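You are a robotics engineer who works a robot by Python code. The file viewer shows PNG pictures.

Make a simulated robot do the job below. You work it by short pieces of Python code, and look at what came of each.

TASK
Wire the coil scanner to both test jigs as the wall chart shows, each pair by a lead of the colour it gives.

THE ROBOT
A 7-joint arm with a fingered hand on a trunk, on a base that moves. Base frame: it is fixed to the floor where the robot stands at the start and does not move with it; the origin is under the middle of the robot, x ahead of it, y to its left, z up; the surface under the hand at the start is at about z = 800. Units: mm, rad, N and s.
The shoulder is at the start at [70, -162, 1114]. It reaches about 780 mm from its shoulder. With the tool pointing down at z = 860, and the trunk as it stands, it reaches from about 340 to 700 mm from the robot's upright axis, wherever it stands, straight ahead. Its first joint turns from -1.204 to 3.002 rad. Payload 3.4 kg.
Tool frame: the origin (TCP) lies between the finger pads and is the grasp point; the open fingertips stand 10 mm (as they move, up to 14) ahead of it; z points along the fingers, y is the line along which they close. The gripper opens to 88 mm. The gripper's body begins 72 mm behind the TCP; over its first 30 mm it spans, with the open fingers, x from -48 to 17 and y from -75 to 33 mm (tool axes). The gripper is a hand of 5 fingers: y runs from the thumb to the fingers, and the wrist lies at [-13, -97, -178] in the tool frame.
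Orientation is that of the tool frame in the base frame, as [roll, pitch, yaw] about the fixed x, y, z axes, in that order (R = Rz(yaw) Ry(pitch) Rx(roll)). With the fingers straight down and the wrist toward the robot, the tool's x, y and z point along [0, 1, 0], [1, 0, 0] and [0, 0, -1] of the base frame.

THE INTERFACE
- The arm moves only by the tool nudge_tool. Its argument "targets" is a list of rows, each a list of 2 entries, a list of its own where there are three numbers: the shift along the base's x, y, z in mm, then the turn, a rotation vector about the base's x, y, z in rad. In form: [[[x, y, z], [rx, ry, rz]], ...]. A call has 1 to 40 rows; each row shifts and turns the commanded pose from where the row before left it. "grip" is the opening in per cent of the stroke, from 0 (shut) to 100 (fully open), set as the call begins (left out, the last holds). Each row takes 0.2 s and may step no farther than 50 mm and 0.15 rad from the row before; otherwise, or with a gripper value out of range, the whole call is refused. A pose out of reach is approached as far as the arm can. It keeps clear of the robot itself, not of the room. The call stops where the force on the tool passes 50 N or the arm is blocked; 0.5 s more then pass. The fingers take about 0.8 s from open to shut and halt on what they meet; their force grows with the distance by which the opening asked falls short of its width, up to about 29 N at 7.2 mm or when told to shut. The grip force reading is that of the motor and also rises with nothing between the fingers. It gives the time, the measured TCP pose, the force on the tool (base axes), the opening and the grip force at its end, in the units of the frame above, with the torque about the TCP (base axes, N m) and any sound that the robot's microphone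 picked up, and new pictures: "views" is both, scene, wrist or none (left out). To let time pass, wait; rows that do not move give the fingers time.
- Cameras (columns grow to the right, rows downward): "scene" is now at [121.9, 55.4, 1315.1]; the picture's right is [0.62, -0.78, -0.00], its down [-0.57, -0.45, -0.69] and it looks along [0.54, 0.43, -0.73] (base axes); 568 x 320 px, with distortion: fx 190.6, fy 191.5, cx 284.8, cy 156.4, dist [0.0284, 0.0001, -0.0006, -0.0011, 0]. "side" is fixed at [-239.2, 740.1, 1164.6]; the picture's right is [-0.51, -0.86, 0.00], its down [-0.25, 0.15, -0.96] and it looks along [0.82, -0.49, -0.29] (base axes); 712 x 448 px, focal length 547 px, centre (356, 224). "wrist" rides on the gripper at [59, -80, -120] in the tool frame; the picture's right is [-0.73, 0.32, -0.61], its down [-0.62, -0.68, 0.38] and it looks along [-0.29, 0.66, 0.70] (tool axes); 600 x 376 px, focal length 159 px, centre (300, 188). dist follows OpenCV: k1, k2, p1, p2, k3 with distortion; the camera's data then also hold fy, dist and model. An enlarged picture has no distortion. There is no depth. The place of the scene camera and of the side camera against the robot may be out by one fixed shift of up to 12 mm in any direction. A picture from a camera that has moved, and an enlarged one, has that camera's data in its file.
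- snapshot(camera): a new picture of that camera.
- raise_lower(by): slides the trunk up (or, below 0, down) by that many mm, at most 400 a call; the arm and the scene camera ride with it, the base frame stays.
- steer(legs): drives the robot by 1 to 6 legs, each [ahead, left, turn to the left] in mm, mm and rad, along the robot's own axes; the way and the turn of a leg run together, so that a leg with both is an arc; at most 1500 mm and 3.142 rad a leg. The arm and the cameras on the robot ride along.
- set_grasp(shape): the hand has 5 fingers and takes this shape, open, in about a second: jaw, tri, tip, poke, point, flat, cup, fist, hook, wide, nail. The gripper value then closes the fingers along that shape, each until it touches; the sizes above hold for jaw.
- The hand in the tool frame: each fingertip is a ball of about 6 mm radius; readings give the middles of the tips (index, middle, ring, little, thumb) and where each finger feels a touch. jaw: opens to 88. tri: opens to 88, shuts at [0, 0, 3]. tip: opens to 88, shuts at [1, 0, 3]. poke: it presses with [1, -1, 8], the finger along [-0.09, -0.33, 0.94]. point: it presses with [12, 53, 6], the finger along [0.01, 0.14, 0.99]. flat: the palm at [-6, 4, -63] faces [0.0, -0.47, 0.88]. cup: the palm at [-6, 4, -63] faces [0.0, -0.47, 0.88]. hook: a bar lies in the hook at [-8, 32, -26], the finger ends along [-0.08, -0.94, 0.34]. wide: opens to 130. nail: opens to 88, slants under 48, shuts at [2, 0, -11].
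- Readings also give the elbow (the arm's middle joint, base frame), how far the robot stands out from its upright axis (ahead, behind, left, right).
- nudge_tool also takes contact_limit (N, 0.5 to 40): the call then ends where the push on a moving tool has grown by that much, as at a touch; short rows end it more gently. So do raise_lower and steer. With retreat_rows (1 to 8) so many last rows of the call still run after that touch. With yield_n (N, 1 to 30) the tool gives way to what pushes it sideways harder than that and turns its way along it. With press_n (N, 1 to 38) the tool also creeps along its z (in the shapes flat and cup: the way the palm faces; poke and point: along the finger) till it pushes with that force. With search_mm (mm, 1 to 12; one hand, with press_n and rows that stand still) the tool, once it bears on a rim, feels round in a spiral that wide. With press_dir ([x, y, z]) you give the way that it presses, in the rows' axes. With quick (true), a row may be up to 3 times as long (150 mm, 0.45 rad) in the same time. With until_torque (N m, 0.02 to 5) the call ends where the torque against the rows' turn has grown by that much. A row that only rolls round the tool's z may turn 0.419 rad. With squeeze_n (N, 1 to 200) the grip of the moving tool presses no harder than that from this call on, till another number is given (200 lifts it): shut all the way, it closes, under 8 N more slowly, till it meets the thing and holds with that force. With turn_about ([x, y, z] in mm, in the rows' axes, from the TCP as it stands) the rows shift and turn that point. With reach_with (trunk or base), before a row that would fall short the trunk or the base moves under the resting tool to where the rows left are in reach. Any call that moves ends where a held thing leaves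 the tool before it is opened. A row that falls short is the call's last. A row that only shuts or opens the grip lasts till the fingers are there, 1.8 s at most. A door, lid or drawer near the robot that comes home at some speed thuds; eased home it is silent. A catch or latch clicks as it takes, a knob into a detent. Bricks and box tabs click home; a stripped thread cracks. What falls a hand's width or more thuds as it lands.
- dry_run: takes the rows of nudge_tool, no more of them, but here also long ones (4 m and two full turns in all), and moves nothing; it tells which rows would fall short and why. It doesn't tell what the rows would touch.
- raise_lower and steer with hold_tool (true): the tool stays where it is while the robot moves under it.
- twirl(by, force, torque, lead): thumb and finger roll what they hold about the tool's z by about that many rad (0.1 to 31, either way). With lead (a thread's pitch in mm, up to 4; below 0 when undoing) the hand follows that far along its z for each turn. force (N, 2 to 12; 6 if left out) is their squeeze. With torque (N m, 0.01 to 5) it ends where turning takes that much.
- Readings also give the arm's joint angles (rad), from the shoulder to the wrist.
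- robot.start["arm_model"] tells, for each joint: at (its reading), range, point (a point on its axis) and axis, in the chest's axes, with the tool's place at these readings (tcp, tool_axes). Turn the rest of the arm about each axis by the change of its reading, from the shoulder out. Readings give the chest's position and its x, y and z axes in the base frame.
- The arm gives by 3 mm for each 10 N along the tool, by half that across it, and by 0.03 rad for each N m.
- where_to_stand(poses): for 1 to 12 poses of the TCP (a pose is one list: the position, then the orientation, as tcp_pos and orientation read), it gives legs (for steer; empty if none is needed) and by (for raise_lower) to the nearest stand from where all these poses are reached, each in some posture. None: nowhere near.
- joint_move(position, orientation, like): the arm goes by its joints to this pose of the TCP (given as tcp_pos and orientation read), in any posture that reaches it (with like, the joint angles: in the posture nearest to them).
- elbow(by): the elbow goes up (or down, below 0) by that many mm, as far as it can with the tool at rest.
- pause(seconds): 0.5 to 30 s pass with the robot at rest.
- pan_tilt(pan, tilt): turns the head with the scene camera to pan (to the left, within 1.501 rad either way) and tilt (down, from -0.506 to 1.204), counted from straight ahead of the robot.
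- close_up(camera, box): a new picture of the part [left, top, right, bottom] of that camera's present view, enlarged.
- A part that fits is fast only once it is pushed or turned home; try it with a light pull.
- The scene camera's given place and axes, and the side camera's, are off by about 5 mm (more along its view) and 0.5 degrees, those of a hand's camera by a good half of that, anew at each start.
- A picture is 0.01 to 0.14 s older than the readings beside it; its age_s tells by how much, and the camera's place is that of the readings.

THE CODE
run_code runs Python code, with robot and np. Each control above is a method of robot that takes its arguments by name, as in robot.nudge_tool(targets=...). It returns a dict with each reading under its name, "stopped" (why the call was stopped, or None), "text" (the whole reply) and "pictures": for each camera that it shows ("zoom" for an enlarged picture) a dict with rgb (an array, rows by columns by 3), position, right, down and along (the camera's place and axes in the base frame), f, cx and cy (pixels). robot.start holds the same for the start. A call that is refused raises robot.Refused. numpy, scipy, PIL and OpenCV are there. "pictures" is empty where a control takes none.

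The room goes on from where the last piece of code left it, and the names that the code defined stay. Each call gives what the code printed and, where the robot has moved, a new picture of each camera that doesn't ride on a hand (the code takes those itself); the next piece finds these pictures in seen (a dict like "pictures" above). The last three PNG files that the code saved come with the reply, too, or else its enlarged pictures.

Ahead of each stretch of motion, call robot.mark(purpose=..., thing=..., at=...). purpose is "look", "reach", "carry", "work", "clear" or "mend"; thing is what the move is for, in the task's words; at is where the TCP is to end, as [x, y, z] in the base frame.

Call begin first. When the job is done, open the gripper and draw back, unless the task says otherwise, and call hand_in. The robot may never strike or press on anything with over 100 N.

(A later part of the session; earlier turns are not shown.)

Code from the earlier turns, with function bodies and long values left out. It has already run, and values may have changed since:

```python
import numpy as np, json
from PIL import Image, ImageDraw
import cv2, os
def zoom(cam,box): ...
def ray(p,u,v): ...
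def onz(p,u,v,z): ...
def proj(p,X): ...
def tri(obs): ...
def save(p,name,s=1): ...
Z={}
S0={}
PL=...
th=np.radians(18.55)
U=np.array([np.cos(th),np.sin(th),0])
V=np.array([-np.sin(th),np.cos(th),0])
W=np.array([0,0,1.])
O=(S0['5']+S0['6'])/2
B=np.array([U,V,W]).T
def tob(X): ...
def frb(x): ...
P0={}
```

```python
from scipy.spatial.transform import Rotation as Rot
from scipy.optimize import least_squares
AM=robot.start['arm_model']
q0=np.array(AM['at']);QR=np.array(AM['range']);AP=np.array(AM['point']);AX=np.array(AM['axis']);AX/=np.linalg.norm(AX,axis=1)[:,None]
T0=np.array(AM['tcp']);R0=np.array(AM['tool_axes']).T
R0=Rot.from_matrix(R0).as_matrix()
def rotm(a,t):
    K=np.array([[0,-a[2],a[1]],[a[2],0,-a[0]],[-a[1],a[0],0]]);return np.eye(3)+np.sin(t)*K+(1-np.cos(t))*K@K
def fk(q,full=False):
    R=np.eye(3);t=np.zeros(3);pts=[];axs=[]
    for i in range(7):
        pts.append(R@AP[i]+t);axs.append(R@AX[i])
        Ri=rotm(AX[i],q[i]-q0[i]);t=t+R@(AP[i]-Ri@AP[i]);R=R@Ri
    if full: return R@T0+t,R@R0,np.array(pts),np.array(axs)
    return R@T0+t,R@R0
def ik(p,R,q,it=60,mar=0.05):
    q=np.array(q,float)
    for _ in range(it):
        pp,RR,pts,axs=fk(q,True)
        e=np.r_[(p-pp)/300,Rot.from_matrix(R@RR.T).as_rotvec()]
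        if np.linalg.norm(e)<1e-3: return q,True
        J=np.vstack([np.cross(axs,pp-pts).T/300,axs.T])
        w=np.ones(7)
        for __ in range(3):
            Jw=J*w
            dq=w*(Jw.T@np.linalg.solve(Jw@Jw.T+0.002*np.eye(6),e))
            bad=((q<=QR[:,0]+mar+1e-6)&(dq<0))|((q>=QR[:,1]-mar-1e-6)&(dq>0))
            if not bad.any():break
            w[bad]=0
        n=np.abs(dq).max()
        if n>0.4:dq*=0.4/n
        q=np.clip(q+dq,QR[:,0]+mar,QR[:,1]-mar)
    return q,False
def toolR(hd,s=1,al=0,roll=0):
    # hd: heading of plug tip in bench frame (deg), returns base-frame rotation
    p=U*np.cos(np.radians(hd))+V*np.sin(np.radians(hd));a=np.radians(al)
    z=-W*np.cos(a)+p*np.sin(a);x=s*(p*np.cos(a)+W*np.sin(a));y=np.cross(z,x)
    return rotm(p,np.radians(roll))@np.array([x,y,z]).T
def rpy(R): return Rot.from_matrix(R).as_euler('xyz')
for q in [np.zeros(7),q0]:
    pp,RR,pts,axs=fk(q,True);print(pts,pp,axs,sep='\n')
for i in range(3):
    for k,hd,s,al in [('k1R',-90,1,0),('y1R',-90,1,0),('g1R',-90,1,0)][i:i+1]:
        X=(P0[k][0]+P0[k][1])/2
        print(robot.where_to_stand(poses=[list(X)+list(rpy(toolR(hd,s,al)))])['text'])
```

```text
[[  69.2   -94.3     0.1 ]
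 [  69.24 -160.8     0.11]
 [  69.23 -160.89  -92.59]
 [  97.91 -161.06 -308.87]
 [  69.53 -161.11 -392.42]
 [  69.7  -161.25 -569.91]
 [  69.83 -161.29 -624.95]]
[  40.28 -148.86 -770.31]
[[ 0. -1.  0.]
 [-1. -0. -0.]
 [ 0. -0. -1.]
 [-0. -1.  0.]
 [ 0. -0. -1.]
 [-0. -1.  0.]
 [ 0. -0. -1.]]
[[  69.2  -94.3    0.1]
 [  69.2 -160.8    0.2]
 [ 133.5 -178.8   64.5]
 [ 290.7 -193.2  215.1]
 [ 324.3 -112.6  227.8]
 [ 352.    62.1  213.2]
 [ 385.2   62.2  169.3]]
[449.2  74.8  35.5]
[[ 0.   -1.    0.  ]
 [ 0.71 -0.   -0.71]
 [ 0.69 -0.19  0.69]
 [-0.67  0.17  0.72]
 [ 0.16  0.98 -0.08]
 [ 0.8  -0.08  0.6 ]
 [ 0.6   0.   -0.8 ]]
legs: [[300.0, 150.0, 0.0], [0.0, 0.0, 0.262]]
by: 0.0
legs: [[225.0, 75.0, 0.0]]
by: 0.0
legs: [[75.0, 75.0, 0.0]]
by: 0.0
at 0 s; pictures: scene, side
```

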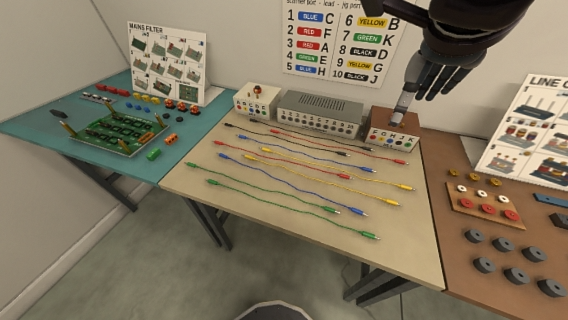

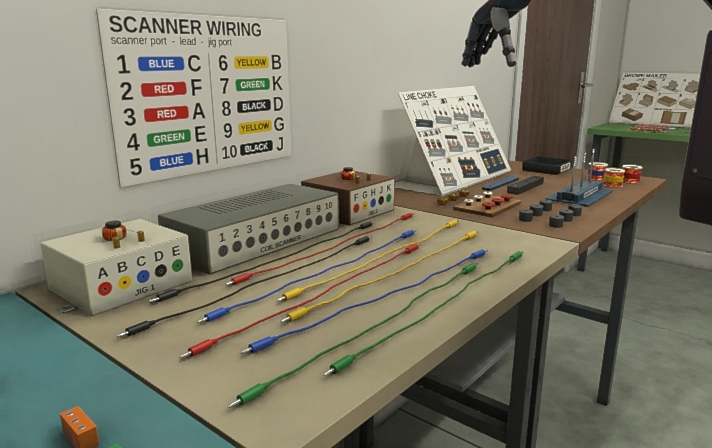

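```python
robot.mark(purpose='reach',thing='black lead plug',at=[450.8,72.3,1148.5])
r=robot.set_grasp(shape='tip')
print(r['text'])
Z['b']=zoom('side',[420,0,580,100]);
Z['w']=robot.snapshot(camera='wrist')['pictures']['wrist']
Z['c']=zoom('scene',[360,0,568,140]);
for k in ['b','w','c']: save(Z[k],k+'.png',1.5)
```

```text
time: 0.9
tcp_pos: [450.9, 72.2, 1148.3]
orientation: [-3.141, -0.004, 1.569]
wrist_force: [-0.6, -0.3, -0.1]
ft_torque: [0.0, 0.03, -0.01]
finger_gap: 87.9
gripper_force: 0.1
shape: tip
fingertips: [[0.1, 48.8, 2.0], [-7.2, -2.7, -35.2], [-20.9, -6.7, -41.4], [-31.5, -6.9, -47.0], [-0.3, -49.7, 0.5]]
joint angles: [2.356, 0.195, -1.742, 1.712, 1.688, -1.41, 1.497]
elbow: [292.4, -192.0, 1328.7]
trunk travel left (down, up): [-600.0, 340.0]
robot x, y, heading: [0.8, 1.4, 0.001]
stands out: [508.0, 261.0, 261.0, 261.0]
chest position: [1.3, -0.3, 1112.6]
chest axes: [[1.0, 0.0, -0.0007], [0.0, 1.0, 0.0007], [0.0007, -0.0007, 1.0]]
head pan, tilt: [0.67, 0.813]
at 1 s; pictures: scene, side, b.png, w.png, c.png
```

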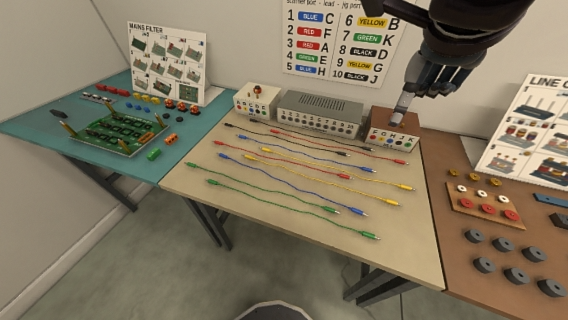

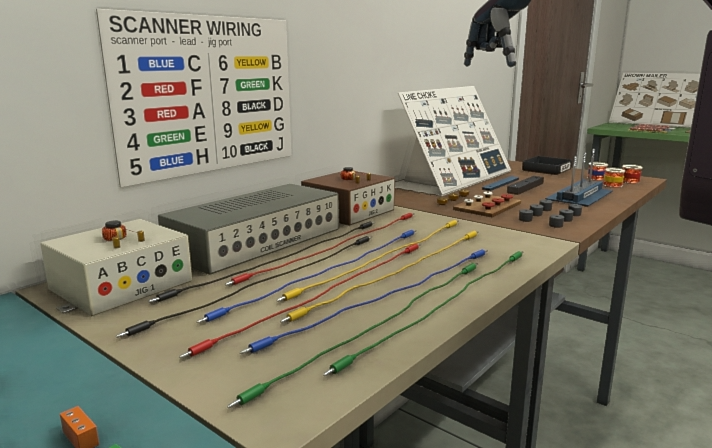

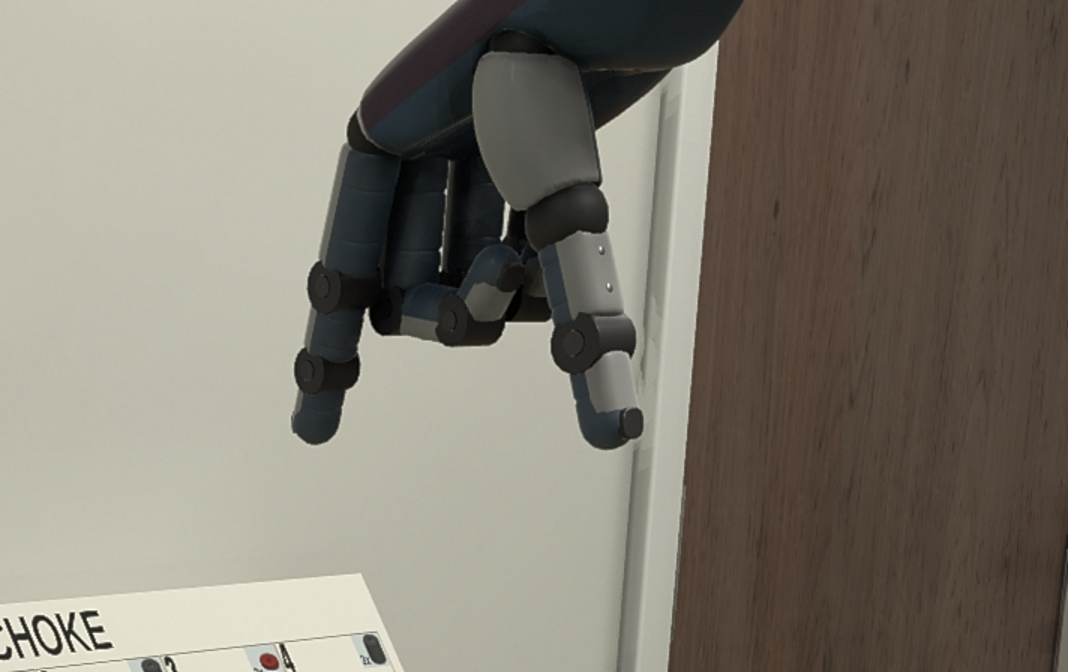

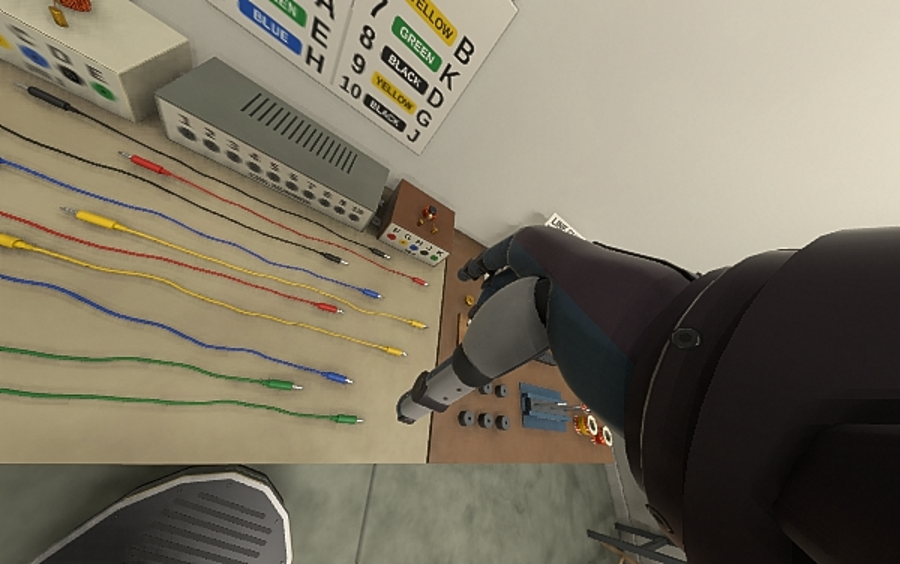

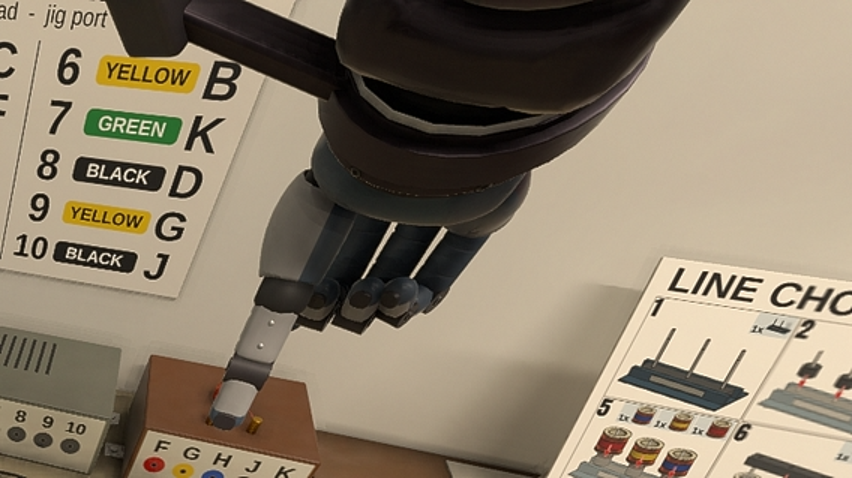

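```python
pz,Rz0,ptz,axz=fk(np.zeros(7),True)
SH=ptz[1].copy();WZ=ptz[5].copy();EZ=ptz[3].copy()
WT=Rz0.T@(WZ-pz);print(WT)
q4g=np.linspace(0.3,2.5,400)
w4=np.array([rotm(np.array([0,-1.,0]),a)@(WZ-EZ)+EZ-SH for a in q4g]);d4=np.linalg.norm(w4,axis=1)
PSI=np.linspace(-np.pi,np.pi,72,endpoint=False)
def aik(p,R):
    # chest frame; returns Q (n,7), elbows
    w=p+R@WT-SH;d=np.linalg.norm(w)
    if d>d4[0] or d<d4[-1]: return np.zeros((0,7)),np.zeros((0,3))
    q4=np.interp(-d,-d4,q4g);R4=rotm(np.array([0,-1.,0]),q4);w0=R4@(WZ-EZ)+EZ-SH
    a=w0/np.linalg.norm(w0);b=w/d;c=np.cross(a,b);Ra=rotm(c/np.linalg.norm(c),np.arccos(a@b))
    Rs=Rot.from_rotvec(PSI[:,None]*b).as_matrix()@Ra
    e=-Rot.from_matrix(Rs).as_euler('YXZ')
    e2=np.c_[e[:,0]+np.pi,np.pi-e[:,1],e[:,2]+np.pi];e2=(e2+np.pi)%(2*np.pi)-np.pi
    Rw=np.transpose(Rs@R4,(0,2,1))@R@Rz0.T
    f=-Rot.from_matrix(Rw).as_euler('ZYZ')
    f2=np.c_[f[:,0]+np.pi,-f[:,1],f[:,2]+np.pi];f2=(f2+np.pi)%(2*np.pi)-np.pi
    E=SH+Rs@(EZ-SH)
    Q=np.vstack([np.c_[x,np.full(len(x),q4),y] for x in (e,e2) for y in (f,f2)])
    return Q,np.vstack([E]*4)
def chest(st):
    u,v,h,z=st;return frb([u,v,z]),rotm(W,th+np.radians(h))
def margin(st,X,R,br=None):
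    c,Rc=chest(st);Q,E=aik(Rc.T@(X-c),Rc.T@R)
    if len(Q)==0:return -9,None
    m=np.minimum(Q-QR[:,0],QR[:,1]-Q).min(1)
    m=np.minimum(m,(Q[:,3]-0.3))
    m=np.minimum(m,(E[:,2]+c[2]-930)/200)
    # elbow clear of torso/head
    m=np.minimum(m,(np.hypot(E[:,0]-30,E[:,1])-200)/200)
    if br is not None: m=np.where(Q[:,5]*br>0,m,-8)
    i=m.argmax();return m[i],Q[i]
import warnings;warnings.filterwarnings('ignore')
Q,E=aik(T0,R0);print(Q[np.abs(Q-q0).max(1).argmin()],q0)
SV={k:round(tob(S0[k])[1]) for k in S0}
def plugc(k): t,l=P0[k];return t+(l-t)/np.linalg.norm(l-t)*36
for st in [(-540,100,0,1200),(-540,60,30,1200),(-560,0,15,1150),(-560,100,20,1300)]:
    print(st)
    for s in(1,-1):
        print(' sock',s,' '.join('%s:%.2f'%(k,margin(st,frb([-25,SV[k],843]),toolR(0,s,35))[0]) for k in ['A','C','E','1','4','7','10','F','H','K']))
        for sd_,hd in(('L',90),('R',-90)):
            print(' pick',s,' '.join('%s:%.2f'%(k+sd_,margin(st,plugc(k+sd_),toolR(hd,s,35))[0]) for k in PL))
```

```text
[ -12.54  -96.97 -177.82]
[ 2.36  0.2  -1.74  1.71  1.69 -1.41  1.5 ] [ 2.36  0.2  -1.74  1.71  1.69 -1.41  1.5 ]
(-540, 100, 0, 1200)
 sock 1 A:-9.00 C:-9.00 E:-0.16 1:0.03 4:0.03 7:0.02 10:0.02 F:0.09 H:0.17 K:0.27
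 pick 1 k1L:0.58 r1L:0.68 k2L:0.37 b1L:0.36 y1L:0.37 r2L:0.17 y2L:0.20 b2L:0.05 g1L:-0.09 g2L:0.08
 pick 1 k1R:-9.00 r1R:-9.00 k2R:0.02 b1R:0.09 y1R:0.26 r2R:0.02 y2R:0.15 b2R:0.02 g1R:0.07 g2R:-0.01
 sock -1 A:0.27 C:0.48 E:0.66 1:0.77 4:0.75 7:0.79 10:0.93 F:0.81 H:0.62 K:0.33
 pick -1 k1L:-9.00 r1L:-0.05 k2L:-9.00 b1L:0.32 y1L:0.41 r2L:0.30 y2L:0.53 b2L:0.51 g1L:0.33 g2L:0.55
 pick -1 k1R:0.22 r1R:0.42 k2R:-0.02 b1R:0.03 y1R:0.34 r2R:-0.08 y2R:0.24 b2R:0.03 g1R:-9.00 g2R:0.03
(-540, 60, 30, 1200)
 sock 1 A:-9.00 C:-0.09 E:-0.02 1:-0.02 4:-0.07 7:-0.02 10:0.15 F:0.33 H:0.45 K:0.54
 pick 1 k1L:0.50 r1L:0.48 k2L:0.30 b1L:0.16 y1L:0.20 r2L:0.02 y2L:0.10 b2L:-0.07 g1L:-0.13 g2L:0.03
 pick 1 k1R:0.17 r1R:0.30 k2R:0.25 b1R:0.37 y1R:0.48 r2R:0.18 y2R:0.40 b2R:0.15 g1R:0.17 g2R:0.15
 sock -1 A:0.68 C:0.67 E:0.66 1:0.52 4:0.47 7:0.53 10:0.69 F:0.83 H:0.64 K:0.37
 pick -1 k1L:0.09 r1L:0.34 k2L:0.33 b1L:0.57 y1L:0.61 r2L:0.67 y2L:0.59 b2L:0.70 g1L:0.68 g2L:0.36
 pick -1 k1R:0.31 r1R:0.41 k2R:0.07 b1R:0.21 y1R:0.28 r2R:0.07 y2R:0.19 b2R:0.02 g1R:-9.00 g2R:-0.11
(-560, 0, 15, 1150)
 sock 1 A:-9.00 C:-9.00 E:-9.00 1:-0.02 4:0.02 7:0.00 10:-0.04 F:0.02 H:0.14 K:0.28
 pick 1 k1L:0.59 r1L:0.50 k2L:0.35 b1L:0.26 y1L:0.12 r2L:0.16 y2L:-0.01 b2L:0.05 g1L:-0.11 g2L:-0.20
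 pick 1 k1R:-0.11 r1R:0.14 k2R:0.03 b1R:0.10 y1R:0.26 r2R:0.03 y2R:0.12 b2R:0.08 g1R:0.18 g2R:0.07
 sock -1 A:0.28 C:0.51 E:0.69 1:0.74 4:0.61 7:0.56 10:0.62 F:0.77 H:0.89 K:0.70
 pick -1 k1L:-9.00 r1L:0.10 k2L:-9.00 b1L:0.35 y1L:0.51 r2L:0.31 y2L:0.61 b2L:0.54 g1L:0.29 g2L:0.56
 pick -1 k1R:0.02 r1R:0.23 k2R:-0.09 b1R:-0.07 y1R:0.15 r2R:-0.22 y2R:-9.00 b2R:-9.00 g1R:-9.00 g2R:-9.00
(-560, 100, 20, 1300)
 sock 1 A:-9.00 C:-9.00 E:0.02 1:0.05 4:0.03 7:0.04 10:0.16 F:0.31 H:0.42 K:0.55
 pick 1 k1L:0.78 r1L:0.81 k2L:0.63 b1L:0.58 y1L:0.65 r2L:0.38 y2L:0.54 b2L:0.37 g1L:0.11 g2L:0.30
 pick 1 k1R:-9.00 r1R:-9.00 k2R:0.06 b1R:0.31 y1R:0.40 r2R:0.21 y2R:0.39 b2R:0.20 g1R:0.23 g2R:0.24
 sock -1 A:0.60 C:0.80 E:0.95 1:0.97 4:0.94 7:1.02 10:1.00 F:0.67 H:0.21 K:-9.00
 pick -1 k1L:-9.00 r1L:-9.00 k2L:-9.00 b1L:0.37 y1L:0.49 r2L:0.53 y2L:0.63 b2L:0.67 g1L:0.60 g2L:0.75
 pick -1 k1R:0.45 r1R:0.67 k2R:0.25 b1R:0.43 y1R:0.54 r2R:0.30 y2R:0.38 b2R:0.25 g1R:0.26 g2R:0.15
at 1 s; pictures: none, as the robot has not moved
```

```python
for h in (20,): print(toolR(0,1,35,h)[:,2]@B, toolR(90,1,35,h)[:,2]@B, toolR(-90,-1,35,h)[:,2]@B)
def sockp(k,u=-24): return frb([u,SV[k],843])
plan=[('k1L',1,'D',25),('k1R',-1,'8',0),('r1L',1,'2',25),('r1R',-1,'F',0),('k2L',1,'10',15),('k2R',-1,'J',0),('b1L',1,'5',25),('b1R',-1,'H',0),
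('y1L',-1,'B',0),('y1R',-1,'6',0),('r2L',-1,'A',0),('r2R',-1,'3',0),('y2L',-1,'9',0),('y2R',-1,'G',0),('b2L',-1,'C',0),('b2R',-1,'1',0),('g1L',-1,'7',0),('g1R',-1,'K',0),('g2L',-1,'E',0),('g2R',-1,'4',0)]
poses=[]
for k,s,so,ro in plan:
    poses.append((k,plugc(k),toolR(90 if k[2]=='L' else -90,s,35)))
    poses.append((so,sockp(so),toolR(0,s,35,ro)))
import itertools,time
t=time.time();res=[]
for u,v,h,z in itertools.product([-540,-570,-600],[0,50,100],[0,15,30,45],[1200,1250,1300]):
    m=[margin((u,v,h,z),X,R)[0] for _,X,R in poses]
    res.append((min(m),np.mean(np.clip(m,-.2,.4)),(u,v,h,z),poses[int(np.argmin(m))][0]))
res.sort(key=lambda a:-a[0])
for x in res[:12]:print(x)
print(time.time()-t)
st=res[0][2]
for n,X,R in poses:
    a=margin(st,X,R,-1);b=margin(st,X,R,1)
    print(n,'%.2f'%a[0],a[1],'%.2f'%b[0],b[1])
```

```text
[ 0.57  0.28 -0.77] [-0.28  0.57 -0.77] [ 0.28 -0.57 -0.77]
(np.float64(0.14076921405785203), np.float64(0.3412476213273276), (-540, 50, 15, 1300), 'k2R')
(np.float64(0.10320497235307302), np.float64(0.33431559412922973), (-570, 0, 30, 1300), 'k2R')
(np.float64(0.0780688520394599), np.float64(0.33469684124153976), (-540, 0, 30, 1300), 'g2R')
(np.float64(0.07730457443968136), np.float64(0.3338819861402154), (-540, 100, 15, 1250), 'K')
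(np.float64(0.05863820087202825), np.float64(0.3327438402987192), (-570, 50, 15, 1250), 'k2R')
(np.float64(0.047737689457350685), np.float64(0.3409499158245525), (-540, 50, 30, 1300), 'g2R')
(np.float64(0.04383442043139962), np.float64(0.33565359979727544), (-570, 50, 30, 1250), 'g2R')
(np.float64(0.03599604426845149), np.float64(0.32759527873210637), (-540, 50, 15, 1250), 'k2R')
(np.float64(0.026165280254800027), np.float64(0.3309521027164338), (-600, 0, 30, 1250), 'r2R')
(np.float64(0.020521100475080045), np.float64(0.33779282437037883), (-570, 0, 45, 1300), 'g2R')
(np.float64(0.012822314346655095), np.float64(0.3228728085399244), (-570, 0, 30, 1250), 'k2R')
(np.float64(0.00099255609169413), np.float64(0.3387597234351617), (-600, 0, 45, 1250), 'g2R')
2.613525867462158
k1L 0.61 [ 0.82  0.21 -1.61  1.08 -0.04 -0.58  2.24] -0.24 [ 0.9   0.19 -1.78  1.08  3.1   0.59 -0.73]
D 0.15 [ 1.08 -0.25 -2.04  0.69  0.93 -1.24 -2.8 ] 0.15 [ 1.08 -0.25 -2.04  0.69 -2.21  1.24  0.34]
k1R 0.34 [-0.03  0.34 -0.05  1.55 -0.43 -1.07  0.32] 0.15 [-0.03  0.34 -0.05  1.55  2.71  1.07 -2.82]
8 0.95 [ 0.64  1.08 -1.42  1.56  1.55 -0.07 -1.36] 0.95 [ 0.76  1.08 -1.59  1.56 -1.16  0.    1.41]
r1L 0.75 [ 0.63  0.57 -1.47  1.51 -0.17 -0.63  2.18] 0.02 [ 1.2   0.37 -2.43  1.51  2.84  0.8  -0.  ]
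2 0.22 [ 1.3   0.19 -2.3   1.42  0.87 -1.19 -2.42] 0.22 [ 1.3   0.19 -2.3   1.42 -2.27  1.19  0.72]
r1R 0.52 [-0.21  0.56  0.09  1.54 -0.22 -0.89  0.32] -0.05 [-0.14  0.29  0.39  1.54  2.91  0.82  3.04]
F 0.71 [-0.04  0.98 -0.28  1.25  2.03 -0.7  -2.29] 0.95 [ 0.59  1.23 -1.45  1.25  0.02  0.47  0.17]
k2L 0.37 [ 0.74 -0.03 -1.59  0.99 -0.12 -0.74  2.25] 0.02 [ 0.45 -0.12 -0.98  0.99  2.84  0.66 -1.43]
10 0.22 [ 1.28  0.78 -2.34  1.7   0.51 -1.19 -2.57] 0.22 [ 1.28  0.78 -2.34  1.7  -2.63  1.19  0.57]
k2R 0.14 [-0.12  0.25 -0.24  1.74 -0.61 -1.27  0.46] 0.14 [-0.12  0.25 -0.24  1.74  2.53  1.27 -2.68]
J 0.40 [ 0.07  0.96 -0.19  0.84  2.13 -1.01 -2.58] 0.54 [ 0.82  1.18 -1.92  0.84  0.38  0.86 -0.01]
b1L 0.51 [ 0.56  0.3  -1.5   1.5  -0.26 -0.91  2.2 ] 0.01 [ 0.24  0.19 -1.01  1.5   2.85  0.8  -1.44]
5 0.22 [ 1.32  0.44 -2.35  1.62  0.7  -1.16 -2.38] 0.22 [ 1.32  0.44 -2.35  1.62 -2.44  1.16  0.76]
b1R 0.29 [-0.38  0.37 -0.04  1.87 -0.49 -1.12  0.44] 0.22 [-0.38  0.31  0.01  1.87  2.64  1.08 -2.77]
H 0.51 [-0.01  0.96 -0.18  1.01  2.1  -0.9  -2.48] 0.71 [ 0.63  1.22 -1.54  1.01  0.11  0.7   0.11]
y1L 0.28 [ 0.84  0.49 -1.56  1.22  2.01 -1.09 -2.72] 0.52 [ 1.09  0.43 -2.04  1.22 -0.67  0.88  0.23]
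B 0.42 [ 0.89  0.02 -1.56  0.95  0.33 -0.46  0.01] 0.05 [ 0.79  0.01 -1.32  0.95 -2.81  0.5   2.89]
y1R 0.55 [-0.6   0.48  0.23  1.82 -0.3  -0.84  0.4 ] 0.06 [-0.63  0.86 -0.11  1.82  2.8   0.98 -2.21]
6 0.91 [ 0.78  0.96 -1.58  1.6   0.17 -0.16  0.09] 0.75 [ 0.21  0.79 -0.67  1.6  -2.11  0.49  1.94]
r2L 0.28 [ 0.86 -0.12 -1.54  0.62  1.99 -1.11 -2.69] 0.28 [ 0.86 -0.12 -1.54  0.62 -1.15  1.11  0.45]
A 0.29 [ 0.92 -0.11 -1.61  0.75  0.4  -0.39 -0.01] 0.11 [ 1.01 -0.12 -1.84  0.75 -2.75  0.35 -2.89]
r2R 0.17 [-0.46  0.27 -0.22  1.99 -0.71 -1.25  0.54] 0.17 [-0.46  0.27 -0.22  1.99  2.43  1.25 -2.6 ]
3 0.94 [ 0.81  0.75 -1.57  1.58  0.19 -0.35  0.1 ] 0.44 [ 0.19  0.42 -0.46  1.58 -2.42  0.74  1.93]
y2L 0.48 [ 0.83  0.43 -1.65  1.38  1.93 -0.92 -2.53] 0.64 [ 0.99  0.4  -1.93  1.38 -0.95  0.77  0.5 ]
9 0.99 [ 0.29  1.05 -0.91  1.52  1.77 -0.27 -1.75] 0.99 [ 0.62  1.12 -1.41  1.52 -0.61  0.1   0.8 ]
y2R 0.39 [-0.76  0.25  0.26  2.   -0.46 -0.8   0.37] 0.26 [-0.8   0.65 -0.05  2.    2.6   1.03 -2.25]
G 0.61 [-0.04  0.97 -0.22  1.14  2.07 -0.8  -2.38] 0.83 [ 0.61  1.24 -1.49  1.14  0.07  0.58  0.13]
b2L 0.55 [ 0.85  0.18 -1.7   1.22  1.92 -0.87 -2.43] 0.57 [ 0.9   0.17 -1.78  1.22 -1.13  0.82  0.69]
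C 0.54 [ 0.9   0.14 -1.58  1.09  0.28 -0.48  0.07] 0.05 [ 0.65  0.08 -1.1   1.09 -2.82  0.58  2.66]
b2R 0.29 [-0.86  0.36 -0.2   2.11 -0.85 -1.12  0.82] 0.29 [-0.86  0.36 -0.2   2.11  2.29  1.12 -2.32]
1 0.94 [ 0.83  0.59 -1.56  1.51  0.21 -0.44  0.09] 0.29 [ 0.26  0.29 -0.54  1.51 -2.58  0.75  2.04]
g1L 0.34 [ 0.76 -0.06 -1.67  1.13  1.72 -0.82 -2.22] 0.34 [ 0.76 -0.06 -1.67  1.13 -1.42  0.82  0.92]
7 0.93 [ 0.77  1.03 -1.58  1.59  0.18 -0.08  0.07] 0.90 [ 0.29  0.92 -0.85  1.59 -1.96  0.34  1.91]
g1R 0.26 [-0.85  0.1  -0.28  2.1  -1.07 -1.11  0.73] 0.26 [-0.85  0.1  -0.28  2.1   2.07  1.11 -2.41]
K 0.28 [ 0.21  0.96 -0.27  0.59  2.19 -1.13 -2.72] 0.29 [ 0.85  1.09 -2.18  0.59  0.6   1.06 -0.03]
g2L 0.65 [ 0.78  0.28 -1.85  1.63  1.53 -0.63 -1.99] 0.65 [ 0.78  0.28 -1.85  1.63 -1.61  0.63  1.16]
E 0.74 [ 0.85  0.33 -1.53  1.31  0.25 -0.51  0.04] 0.11 [ 0.44  0.16 -0.77  1.31 -2.75  0.68  2.31]
g2R 0.16 [-0.99  0.63 -0.38  2.1  -0.93 -1.25  1.21] 0.16 [-0.99  0.63 -0.38  2.1   2.21  1.25 -1.93]
4 0.92 [ 0.8   0.83 -1.58  1.6   0.18 -0.29  0.1 ] 0.53 [ 0.21  0.58 -0.58  1.6  -2.33  0.63  2.01]
at 1 s; pictures: none, as the robot has not moved
```

```python
def RT(r): return Rot.from_euler('xyz',r['orientation']).as_matrix(),np.array(r['tcp_pos'],float)
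Rt,pt=RT(r)
def onplane(p,u,v,n,x0):
    o,d=ray(p,u,v);return o+d*((x0-o)@n)/(d@n)
def tl(u,v,x): return Rt.T@(onplane(Z['b'],u/1.5,v/1.5,Rt[:,0],pt+Rt[:,0]*x)-pt)
print('idx tip',tl(315,421,0),'thumb tip',tl(603,423,0))
for n,(u,v,x) in dict(iDIP=(310,373,8),iPIP=(325,287,12),iMCP=(365,130,12),mPIP=(388,312,-2),mDIP=(455,318,0),mtip=(498,268,-7),tIP=(573,342,8),tMCP=(565,215,3),tbase=(520,45,5),rDIP=(528,305,-20)).items(): print(n,tl(u,v,x))
# box corners
for n,a,b in [('j1 top right',('s1',556,313),('d1',964,7)),('j1 top left',('s1',133,224),('d1',38,263)),('j1 bot right',('s1',568,499),('d1',1003,412)),('sc top left',('s2',60,217),('d2',8,300)),('sc top right',('s2',1050,425),('d2',994,27)),('sc bot left',('s2',64,404),('d2',38,630)),('sc bot right',('s2',984,615),('d2',997,294)),('j2 tl',('s3',317,255),('d3',353,229)),('j2 tr',('s3',912,376),('d3',759,117)),('j2 bl',('s3',237,439),('d3',353,542)),('j2 br',('s3',780,565),('d3',755,403))]:
    X,e=tri([(Z[a[0]],a[1]/2,a[2]/2),(Z[b[0]],b[1]/1.5,b[2]/1.5)]);print(n,tob(X),e)
Z['e']=zoom('wrist',[0,0,200,125]);Z['f']=zoom('wrist',[170,110,330,210]);Z['g']=zoom('wrist',[160,200,320,300])
for k in 'efg': save(Z[k],k+'.png',2)
```

```text
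idx tip [-0.   51.04 -6.49] thumb tip [  0.   -48.4   -6.84]
iDIP [  8.    45.06 -18.24]
iPIP [ 12.    36.93 -38.76]
iMCP [ 12.    25.93 -75.01]
mPIP [ -2.    28.79 -32.87]
mDIP [ -0.     2.94 -31.05]
mtip [ -7.    -3.29 -42.62]
tIP [  8.   -44.67 -24.95]
tMCP [  3.   -34.05 -53.44]
tbase [  5.   -17.45 -91.65]
rDIP [-20.    -1.2  -34.28]
j1 top right [  1.96 200.36 887.57] [0.4, 0.4]
j1 top left [  1.9  366.91 888.2 ] [1.6, 1.6]
j1 bot right [  1.63 200.71 808.94] [0.9, 0.9]
sc top left [  2.   164.33 887.72] [0.3, 0.3]
sc top right [   1.13 -164.77  887.3 ] [2.6, 2.6]
sc bot left [  0.71 164.87 809.25] [0.2, 0.2]
sc bot right [   1.36 -165.13  808.42] [2.3, 2.3]
j2 tl [   1.28 -201.82  886.27] [3.7, 3.7]
j2 tr [   1.1  -365.98  886.55] [4.2, 4.2]
j2 bl [   1.24 -200.6   808.62] [2.7, 2.7]
j2 br [  -0.5  -364.44  809.01] [3.7, 3.7]
at 1 s; pictures: e.png, f.png, g.png
```

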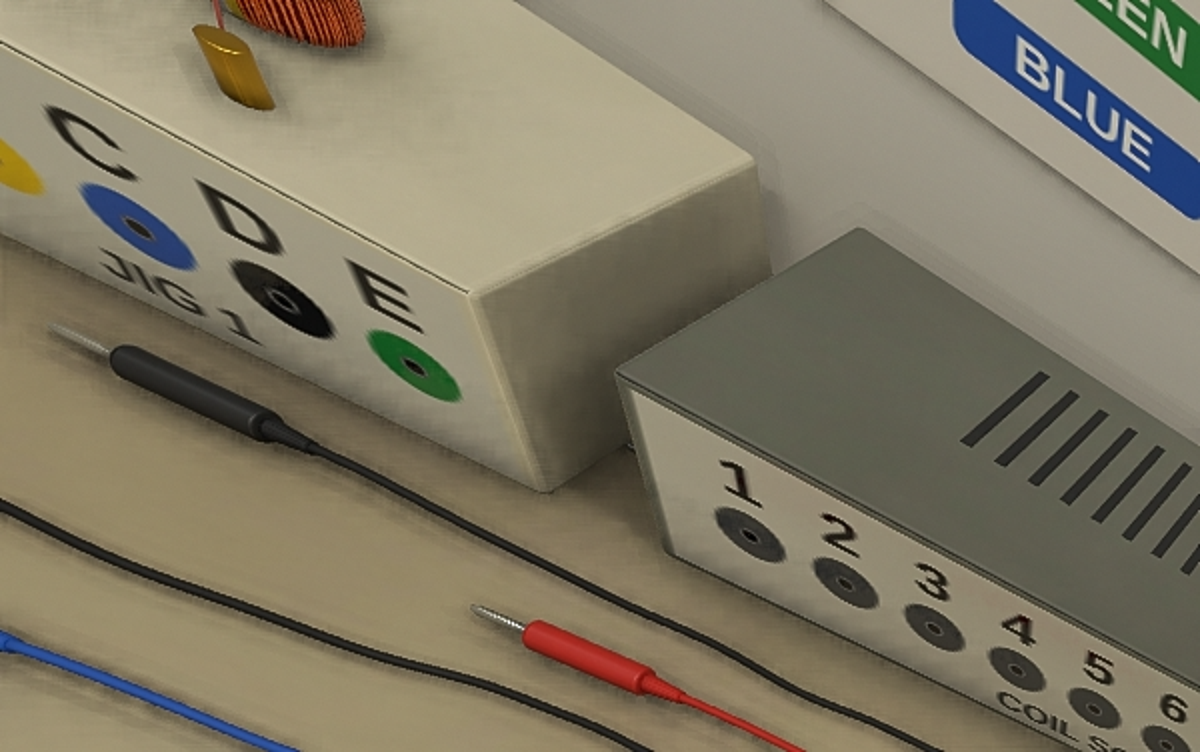

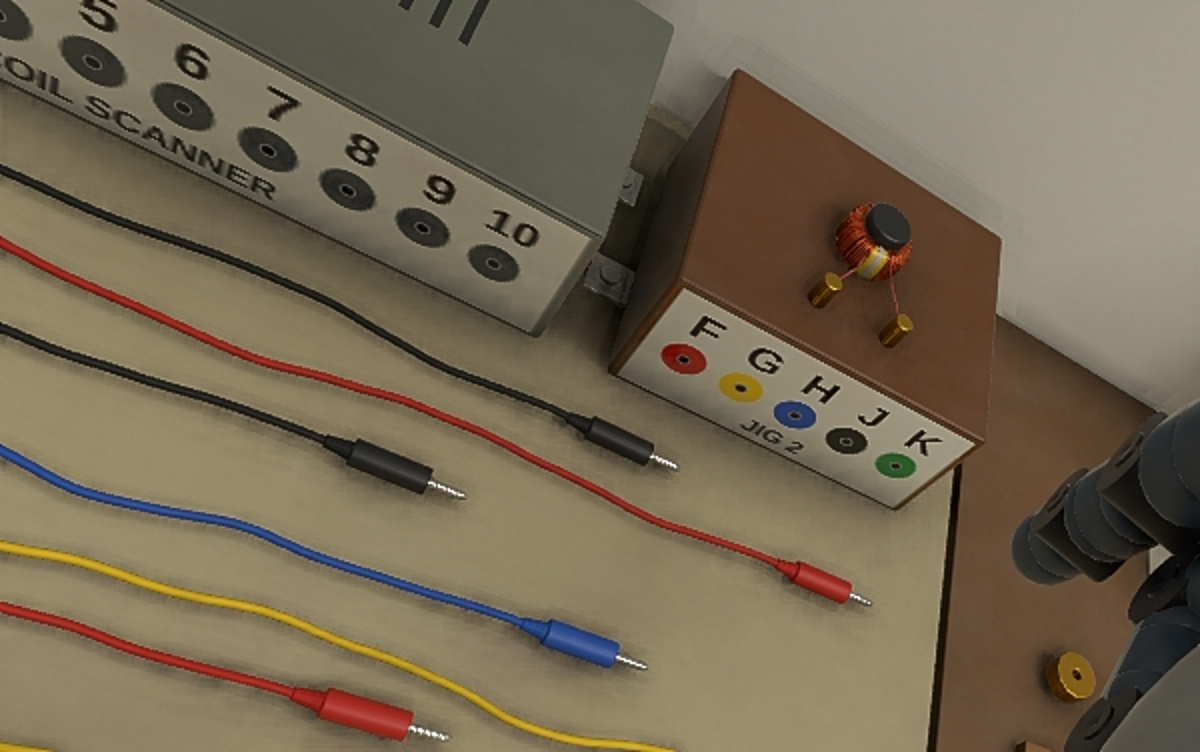

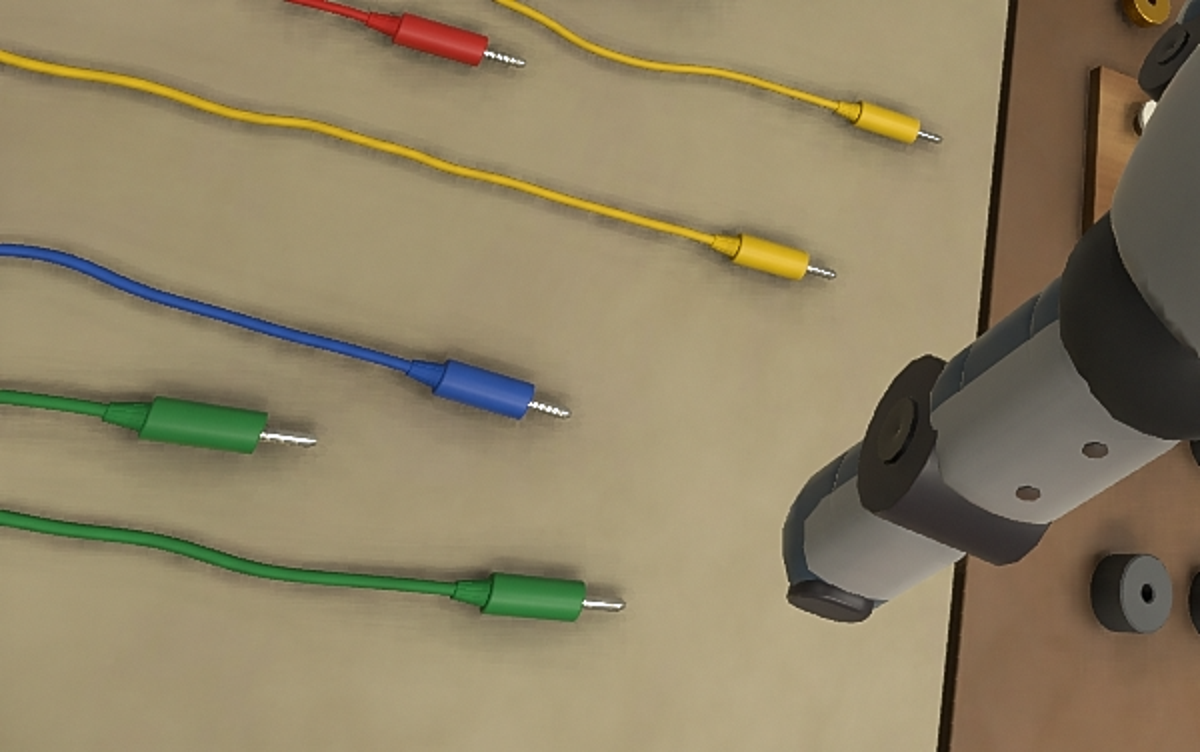

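```python
ps=robot.start['pictures']['scene']
for u,v in [(230,250),(220,247),(345,298),(358,305)]: print('foot',tob(onz(ps,u,v,0)))
def pc(k,dv=0): 
    X=plugc(k)+V*dv;X[2]=808;return X
def sockp(k,u=-24): return frb([u,SV[k],837])
AL=32
poses=[('k1L',pc('k1L'),toolR(90,1,AL,-20)),('D',sockp('D'),toolR(0,1,AL,35)),('k1R',pc('k1R'),toolR(-90,-1,AL,10)),
('r1L',pc('r1L'),toolR(90,-1,AL,-10)),('k2L',pc('k2L',-190),toolR(90,-1,AL,-10))]
for k in PL:
    if k!='k1': poses.append((k+'R',pc(k+'R'),toolR(-90,-1,AL)))
    if k not in('k1','r1','k2'): poses.append((k+'L',pc(k+'L'),toolR(90,-1,AL)))
for so in SV: poses.append((so,sockp(so),toolR(0,-1,AL)))
res=[]
for u,v,h in itertools.product([-555,-570,-590],[0,25,50,75],[10,20,30,40]):
    M=np.array([[margin((u,v,h,z),X,R)[0] for _,X,R in poses] for z in (1180,1220,1260,1300,1340)])
    m=M.max(0);j=M.min(1).argmax()
    res.append((round(m.min(),2),round(M[j].min(),2),j,(u,v,h),poses[int(np.argmin(m))][0],poses[int(np.argmin(M[j]))][0]))
res.sort(key=lambda a:-a[0]-a[1])
for x in res[:14]:print(x)
st=(-570,40,25)
for n,X,R in poses: print(n,np.array([margin(st+(z,),X,R)[0] for z in (1180,1220,1260,1300,1340)]))
```

```text
foot [-359.38  375.28    0.  ]
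foot [-365.11  446.17    0.  ]
foot [-357.26 -354.66    0.  ]
foot [-363.18 -424.25    0.  ]
(np.float64(0.25), np.float64(0.11), np.int64(2), (-570, 50, 20), 'g2R', 'g2R')
(np.float64(0.24), np.float64(0.09), np.int64(2), (-555, 50, 20), 'g2R', 'g2R')
(np.float64(0.29), np.float64(0.02), np.int64(1), (-570, 75, 10), 'r1L', 'r2R')
(np.float64(0.2), np.float64(0.1), np.int64(2), (-590, 25, 30), 'g1R', 'g2R')
(np.float64(0.25), np.float64(0.05), np.int64(1), (-570, 75, 20), 'g2R', 'k2R')
(np.float64(0.2), np.float64(0.08), np.int64(2), (-570, 25, 20), 'g1R', 'k2R')
(np.float64(0.29), np.float64(-0.01), np.int64(1), (-555, 75, 10), 'D', 'k2R')
(np.float64(0.18), np.float64(0.09), np.int64(3), (-555, 0, 30), 'g1R', 'g2R')
(np.float64(0.21), np.float64(0.06), np.int64(2), (-555, 25, 20), 'r2R', 'k2R')
(np.float64(0.26), np.float64(0.0), np.int64(1), (-590, 50, 20), 'g1R', 'r2R')
(np.float64(0.22), np.float64(0.03), np.int64(1), (-555, 75, 20), 'g2R', 'k2R')
(np.float64(0.18), np.float64(0.07), np.int64(2), (-570, 50, 30), 'g2R', 'g2R')
(np.float64(0.2), np.float64(0.05), np.int64(1), (-590, 50, 30), 'g2R', 'g2R')
(np.float64(0.16), np.float64(0.08), np.int64(3), (-555, 25, 30), 'g2R', 'g2R')
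k1L [0.36 0.46 0.55 0.56 0.37]
D [0.29 0.33 0.34 0.41 0.35]
k1R [0.21 0.22 0.33 0.46 0.53]
r1L [ 0.42  0.41  0.38  0.27 -9.  ]
k2L [0.49 0.49 0.48 0.47 0.19]
r1R [0.44 0.44 0.47 0.58 0.69]
k2R [0.02 0.03 0.1  0.18 0.26]
b1R [0.17 0.16 0.25 0.34 0.41]
b1L [ 0.44  0.41  0.36  0.02 -9.  ]
y1R [0.3  0.36 0.47 0.5  0.54]
y1L [0.5  0.52 0.54 0.51 0.47]
r2R [-0.04  0.05  0.14  0.2   0.26]
r2L [ 0.56  0.55  0.49  0.23 -9.  ]
y2R [0.13 0.26 0.34 0.36 0.4 ]
y2L [0.64 0.65 0.64 0.63 0.61]
b2R [-9.    0.1   0.22  0.26  0.33]
b2L [0.67 0.67 0.67 0.67 0.6 ]
g1R [-9.    0.09  0.24  0.25  0.27]
g1L [0.57 0.56 0.52 0.47 0.38]
g2R [-9.    0.03  0.09  0.13  0.22]
g2L [0.5  0.62 0.71 0.75 0.68]
A [ 0.65  0.61  0.54  0.4  -9.  ]
B [0.74 0.71 0.66 0.58 0.29]
C [0.77 0.81 0.76 0.69 0.51]
D [0.77 0.83 0.86 0.79 0.65]
E [0.79 0.82 0.91 0.89 0.77]
1 [0.7  0.8  0.92 0.98 0.98]
2 [0.66 0.76 0.88 1.02 1.01]
3 [0.63 0.73 0.86 1.   1.05]
4 [0.62 0.72 0.84 0.98 1.06]
5 [0.61 0.72 0.84 0.98 1.07]
6 [0.62 0.72 0.84 0.99 1.06]
7 [0.64 0.74 0.86 1.01 1.04]
8 [0.67 0.77 0.89 1.04 1.  ]
9 [0.71 0.81 0.93 1.08 0.96]
10 [0.76 0.86 0.99 1.08 0.9 ]
F [0.93 0.94 0.91 0.83 0.61]
G [0.84 0.83 0.8  0.7  0.45]
H [0.74 0.72 0.68 0.55 0.2 ]
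J [ 0.62  0.6   0.55  0.32 -9.  ]
K [ 0.44  0.46  0.35 -9.   -9.  ]
at 1 s; pictures: none, as the robot has not moved
```

```python
from scipy import ndimage as ndi
SV={'A':345,'B':315,'C':285,'D':255,'E':225,'F':-225,'G':-255,'H':-285,'J':-315,'K':-345}
for i in range(10): SV[str(i+1)]=135-30*i
CAL={'side':np.zeros(6),'scene':np.zeros(6),'wrist':np.zeros(6),'shift':np.zeros(3)}
SZ=843.
def sock(k): return frb([0,SV[k],SZ])
def cal(p,cam,C=None):
    C=C or CAL
    R=np.array([p['right'],p['down'],p['along']]).T;R=Rot.from_matrix(R).as_matrix()
    d=C[cam];pos=np.array(p['position'])+R@d[:3]+(C['shift'] if cam!='wrist' else 0)
    R2=R@Rot.from_rotvec(d[3:]).as_matrix()
    q=dict(p);q.update(position=pos,right=R2[:,0],down=R2[:,1],along=R2[:,2],raw={k:v for k,v in p.items() if k!='rgb'},cam=cam);return q
SIZE={'side':(712,448),'scene':(568,320),'wrist':(600,376)}
def snap(cam): return cal(robot.snapshot(camera=cam)['pictures'][cam],cam)
def look(cam,X,zm=6,base=None):
    base=base or snap(cam);w,h=SIZE[cam];c=proj(base,X);bw,bh=w/zm,h/zm
    if not(0<c[0]<w and 0<c[1]<h) or (np.asarray(X)-base['position'])@base['along']<0: return None
    l=np.clip(c[0]-bw/2,0,w-bw);t=np.clip(c[1]-bh/2,0,h-bh)
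    return cal(zoom(cam,[float(l),float(t),float(l+bw),float(t+bh)]),cam)
def warp(p,X0,ex,ey,hx,hy,res):
    xs=np.arange(-hx,hx+1e-6,res);ys=np.arange(-hy,hy+1e-6,res)
    G=X0+xs[None,:,None]*ex+ys[:,None,None]*ey
    uv=proj(p,G.reshape(-1,3)).reshape(len(ys),len(xs),2).astype(np.float32)-0.5
    return cv2.remap(p['rgb'],uv[...,0],uv[...,1],cv2.INTER_CUBIC)
def findsock(p,k,rng=12):
    X=sock(k);res=0.2;h=rng+14
    im=warp(p,X,-V,-W,h,h,res).astype(np.float32)
    if (im.sum(2)==0).mean()>0.35: return None
    g=im.mean(2) if k not in 'BG' else im[...,2].copy()
    g=cv2.GaussianBlur(g,(0,0),1.5);gx=cv2.Sobel(g,cv2.CV_32F,1,0);gy=cv2.Sobel(g,cv2.CV_32F,0,1)
    n=np.sqrt(gx**2+gy**2+15**2);gx/=n;gy/=n
    y,x=np.mgrid[-65:66,-65:66]*res;rr=np.hypot(x,y)+1e-6;best=None
    for R_ in (10.4,10.7,11,11.3):
        ring=np.exp(-(rr-R_)**2/(2*0.25**2));ring/=ring.sum()
        s=cv2.filter2D(gx,-1,(ring*x/rr).astype(np.float32))+cv2.filter2D(gy,-1,(ring*y/rr).astype(np.float32))
        m=70;s=s[m:-m,m:-m];j,i=np.unravel_index(s.argmax(),s.shape)
        if best is None or s[j,i]>best[0]: best=(s[j,i],R_,i,j,s)
    sc_,R_,i,j,s=best
    if not(0<i<s.shape[1]-1 and 0<j<s.shape[0]-1): return None
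    di=0.5*(s[j,i-1]-s[j,i+1])/(s[j,i-1]-2*s[j,i]+s[j,i+1]);dj=0.5*(s[j-1,i]-s[j+1,i])/(s[j-1,i]-2*s[j,i]+s[j+1,i])
    dx=(i+di+m)*res-h;dy=(j+dj+m)*res-h
    return proj(p,X-V*dx-W*dy),sc_,R_,(-dx,-dy)
OBS=[]
def addobs(p,uv,pid,sig=0.25):
    OBS.append((p['cam'],p['raw'],np.array([(uv[0]-p['cx'])/p['f'],(uv[1]-p['cy'])/p['f']]),pid,sig))
def scansock(cam,keys=None,rng=12,thr=0.6,add=True,verbose=True):
    b=snap(cam);out=[]
    for k in keys or SV:
        p=look(cam,sock(k),6,b)
        if p is None: continue
        f=findsock(p,k,rng)
        if f is None or f[1]<thr: continue
        if add: addobs(p,f[0],k)
        out.append('%s(%.2f,%.1f: %.1f %.1f)'%(k,f[1],f[2],*f[3]))
    if verbose: print(cam,' '.join(out))
for c in ('side','scene','wrist'): scansock(c)
Image.new('RGB',(8,8)).save('x.png')
```

```text
side A(0.98,10.4: -1.7 -0.6) B(0.99,10.4: -1.5 -0.4) C(0.97,10.4: -1.3 -0.3) D(0.99,10.4: -1.1 -0.1) E(0.98,10.4: -0.9 0.1) F(0.98,10.4: 4.4 2.9) G(0.99,10.4: 4.9 3.1) H(0.98,10.4: 5.4 3.3) J(0.99,10.4: 5.9 3.5) K(0.99,10.4: 6.4 3.7) 1(0.98,10.4: -0.1 0.7) 2(0.98,10.4: 0.2 0.9) 3(0.98,10.4: 0.5 1.1) 4(0.98,10.4: 0.8 1.2) 5(0.98,10.4: 1.1 1.5) 6(0.98,10.4: 1.5 1.6) 7(0.98,10.4: 1.8 1.8) 8(0.98,10.4: 2.2 2.0) 9(0.98,10.4: 2.6 2.2) 10(0.98,10.4: 3.0 2.4)
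scene A(0.99,10.4: -0.9 2.8) B(0.98,10.4: -0.8 2.4) C(0.99,10.4: -0.7 2.0) D(0.99,10.4: -0.9 1.5) E(0.99,10.4: -0.8 1.3) F(0.98,10.4: 0.4 -4.2) G(0.98,10.4: 0.4 -4.8) H(0.98,10.4: 0.6 -5.2) J(0.99,10.4: 0.7 -5.5) K(0.99,10.4: 0.6 -5.9) 1(0.99,10.4: -0.5 0.2) 2(0.99,10.7: -0.6 -0.3) 3(0.99,10.4: -0.5 -0.5) 4(0.99,10.4: -0.4 -0.9) 5(0.98,10.7: -0.5 -1.4) 6(0.99,10.4: -0.4 -1.8) 7(0.98,10.4: -0.1 -2.0) 8(0.98,10.4: -0.0 -2.4) 9(0.98,10.7: 0.1 -2.8) 10(0.98,10.4: 0.1 -3.4)
wrist C(0.98,10.4: -9.0 -1.4) D(0.99,10.4: -8.7 -1.1) E(0.99,10.4: -8.5 -0.9) F(0.98,10.4: -1.2 3.1) G(0.98,10.4: -0.4 3.4) H(0.97,10.4: 0.3 3.6) J(0.98,10.4: 1.1 3.9) K(0.97,10.4: 2.0 4.1) 1(0.98,10.4: -7.6 -0.1) 2(0.98,10.4: -7.2 0.2) 3(0.98,10.4: -6.9 0.5) 4(0.98,10.4: -6.4 0.7) 5(0.98,10.4: -6.0 1.0) 6(0.98,10.4: -5.5 1.3) 7(0.98,10.4: -4.9 1.5) 8(0.98,10.4: -4.4 1.8) 9(0.98,10.4: -3.8 2.1) 10(0.98,10.4: -3.2 2.4)
at 1 s; pictures: x.png
```

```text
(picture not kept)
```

```python
def brief(r):
    print({k:r[k] for k in ('stopped','time','wrist_force','finger_gap','gripper_force','joint angles') if k in r},'tcp(b)',tob(r['tcp_pos']),'chest z',r['chest position'][2])
tgt=frb([-575,50,0]);hd=th+np.radians(20)
x,y,h0=r['robot x, y, heading'];d=rotm(W,-h0)@(tgt-np.array([x,y,0]));dt=hd-h0
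Vm=np.array([[np.sin(dt),-(1-np.cos(dt))],[1-np.cos(dt),np.sin(dt)]])/dt
leg=list(np.linalg.solve(Vm,d[:2]))+[dt];print(tgt,leg)
end=tgt+rotm(W,hd)@np.array([450,72,1316.])
robot.mark(purpose='reach',thing='black lead plug',at=[float(a) for a in end])
r=robot.raise_lower(by=168);brief(r)
r=robot.steer(legs=[[float(a) for a in leg]]);print(r['text'])
r=robot.pan_tilt(pan=-0.35,tilt=1.05)
x,y,h0=r['robot x, y, heading'];print(tob([x,y,0]),np.degrees(h0-th))
```

```text
[125.67 214.3    0.  ] [np.float64(191.8175852434411), np.float64(162.6977028504092), np.float64(0.671824426643814)]
{'stopped': None, 'time': 3.5, 'wrist_force': [-0.3, 0.5, -0.2], 'finger_gap': 87.9, 'gripper_force': 0.0, 'joint angles': [2.36, 0.195, -1.742, 1.707, 1.691, -1.41, 1.492]} tcp(b) [-311.78 -187.27 1315.2 ] chest z 1279.9
time: 6.1
tcp_pos: [431.2, 551.7, 1316.5]
orientation: [-3.14, -0.002, 2.246]
wrist_force: [-0.9, -0.4, 1.0]
ft_torque: [0.0, 0.0, 0.01]
finger_gap: 87.9
gripper_force: 0.1
shape: tip
fingertips: [[0.6, 48.9, 3.1], [-6.4, -3.3, -38.9], [-20.6, -5.4, -46.1], [-31.0, -7.2, -52.0], [-0.3, -49.7, 0.5]]
joint angles: [2.36, 0.195, -1.74, 1.707, 1.691, -1.41, 1.492]
elbow: [474.8, 243.8, 1496.4]
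trunk travel left (down, up): [-766.0, 174.0]
robot x, y, heading: [126.1, 210.9, 0.674]
stands out: [508.0, 261.0, 261.0, 261.0]
chest position: [128.3, 212.6, 1279.7]
chest axes: [[0.7792, 0.6268, -0.001], [-0.6268, 0.7792, 0.0003], [0.001, 0.0004, 1.0]]
head pan, tilt: [0.67, 0.813]
[-575.64   46.73    0.  ] 20.067355391817486
at 8 s; pictures: scene, side
```

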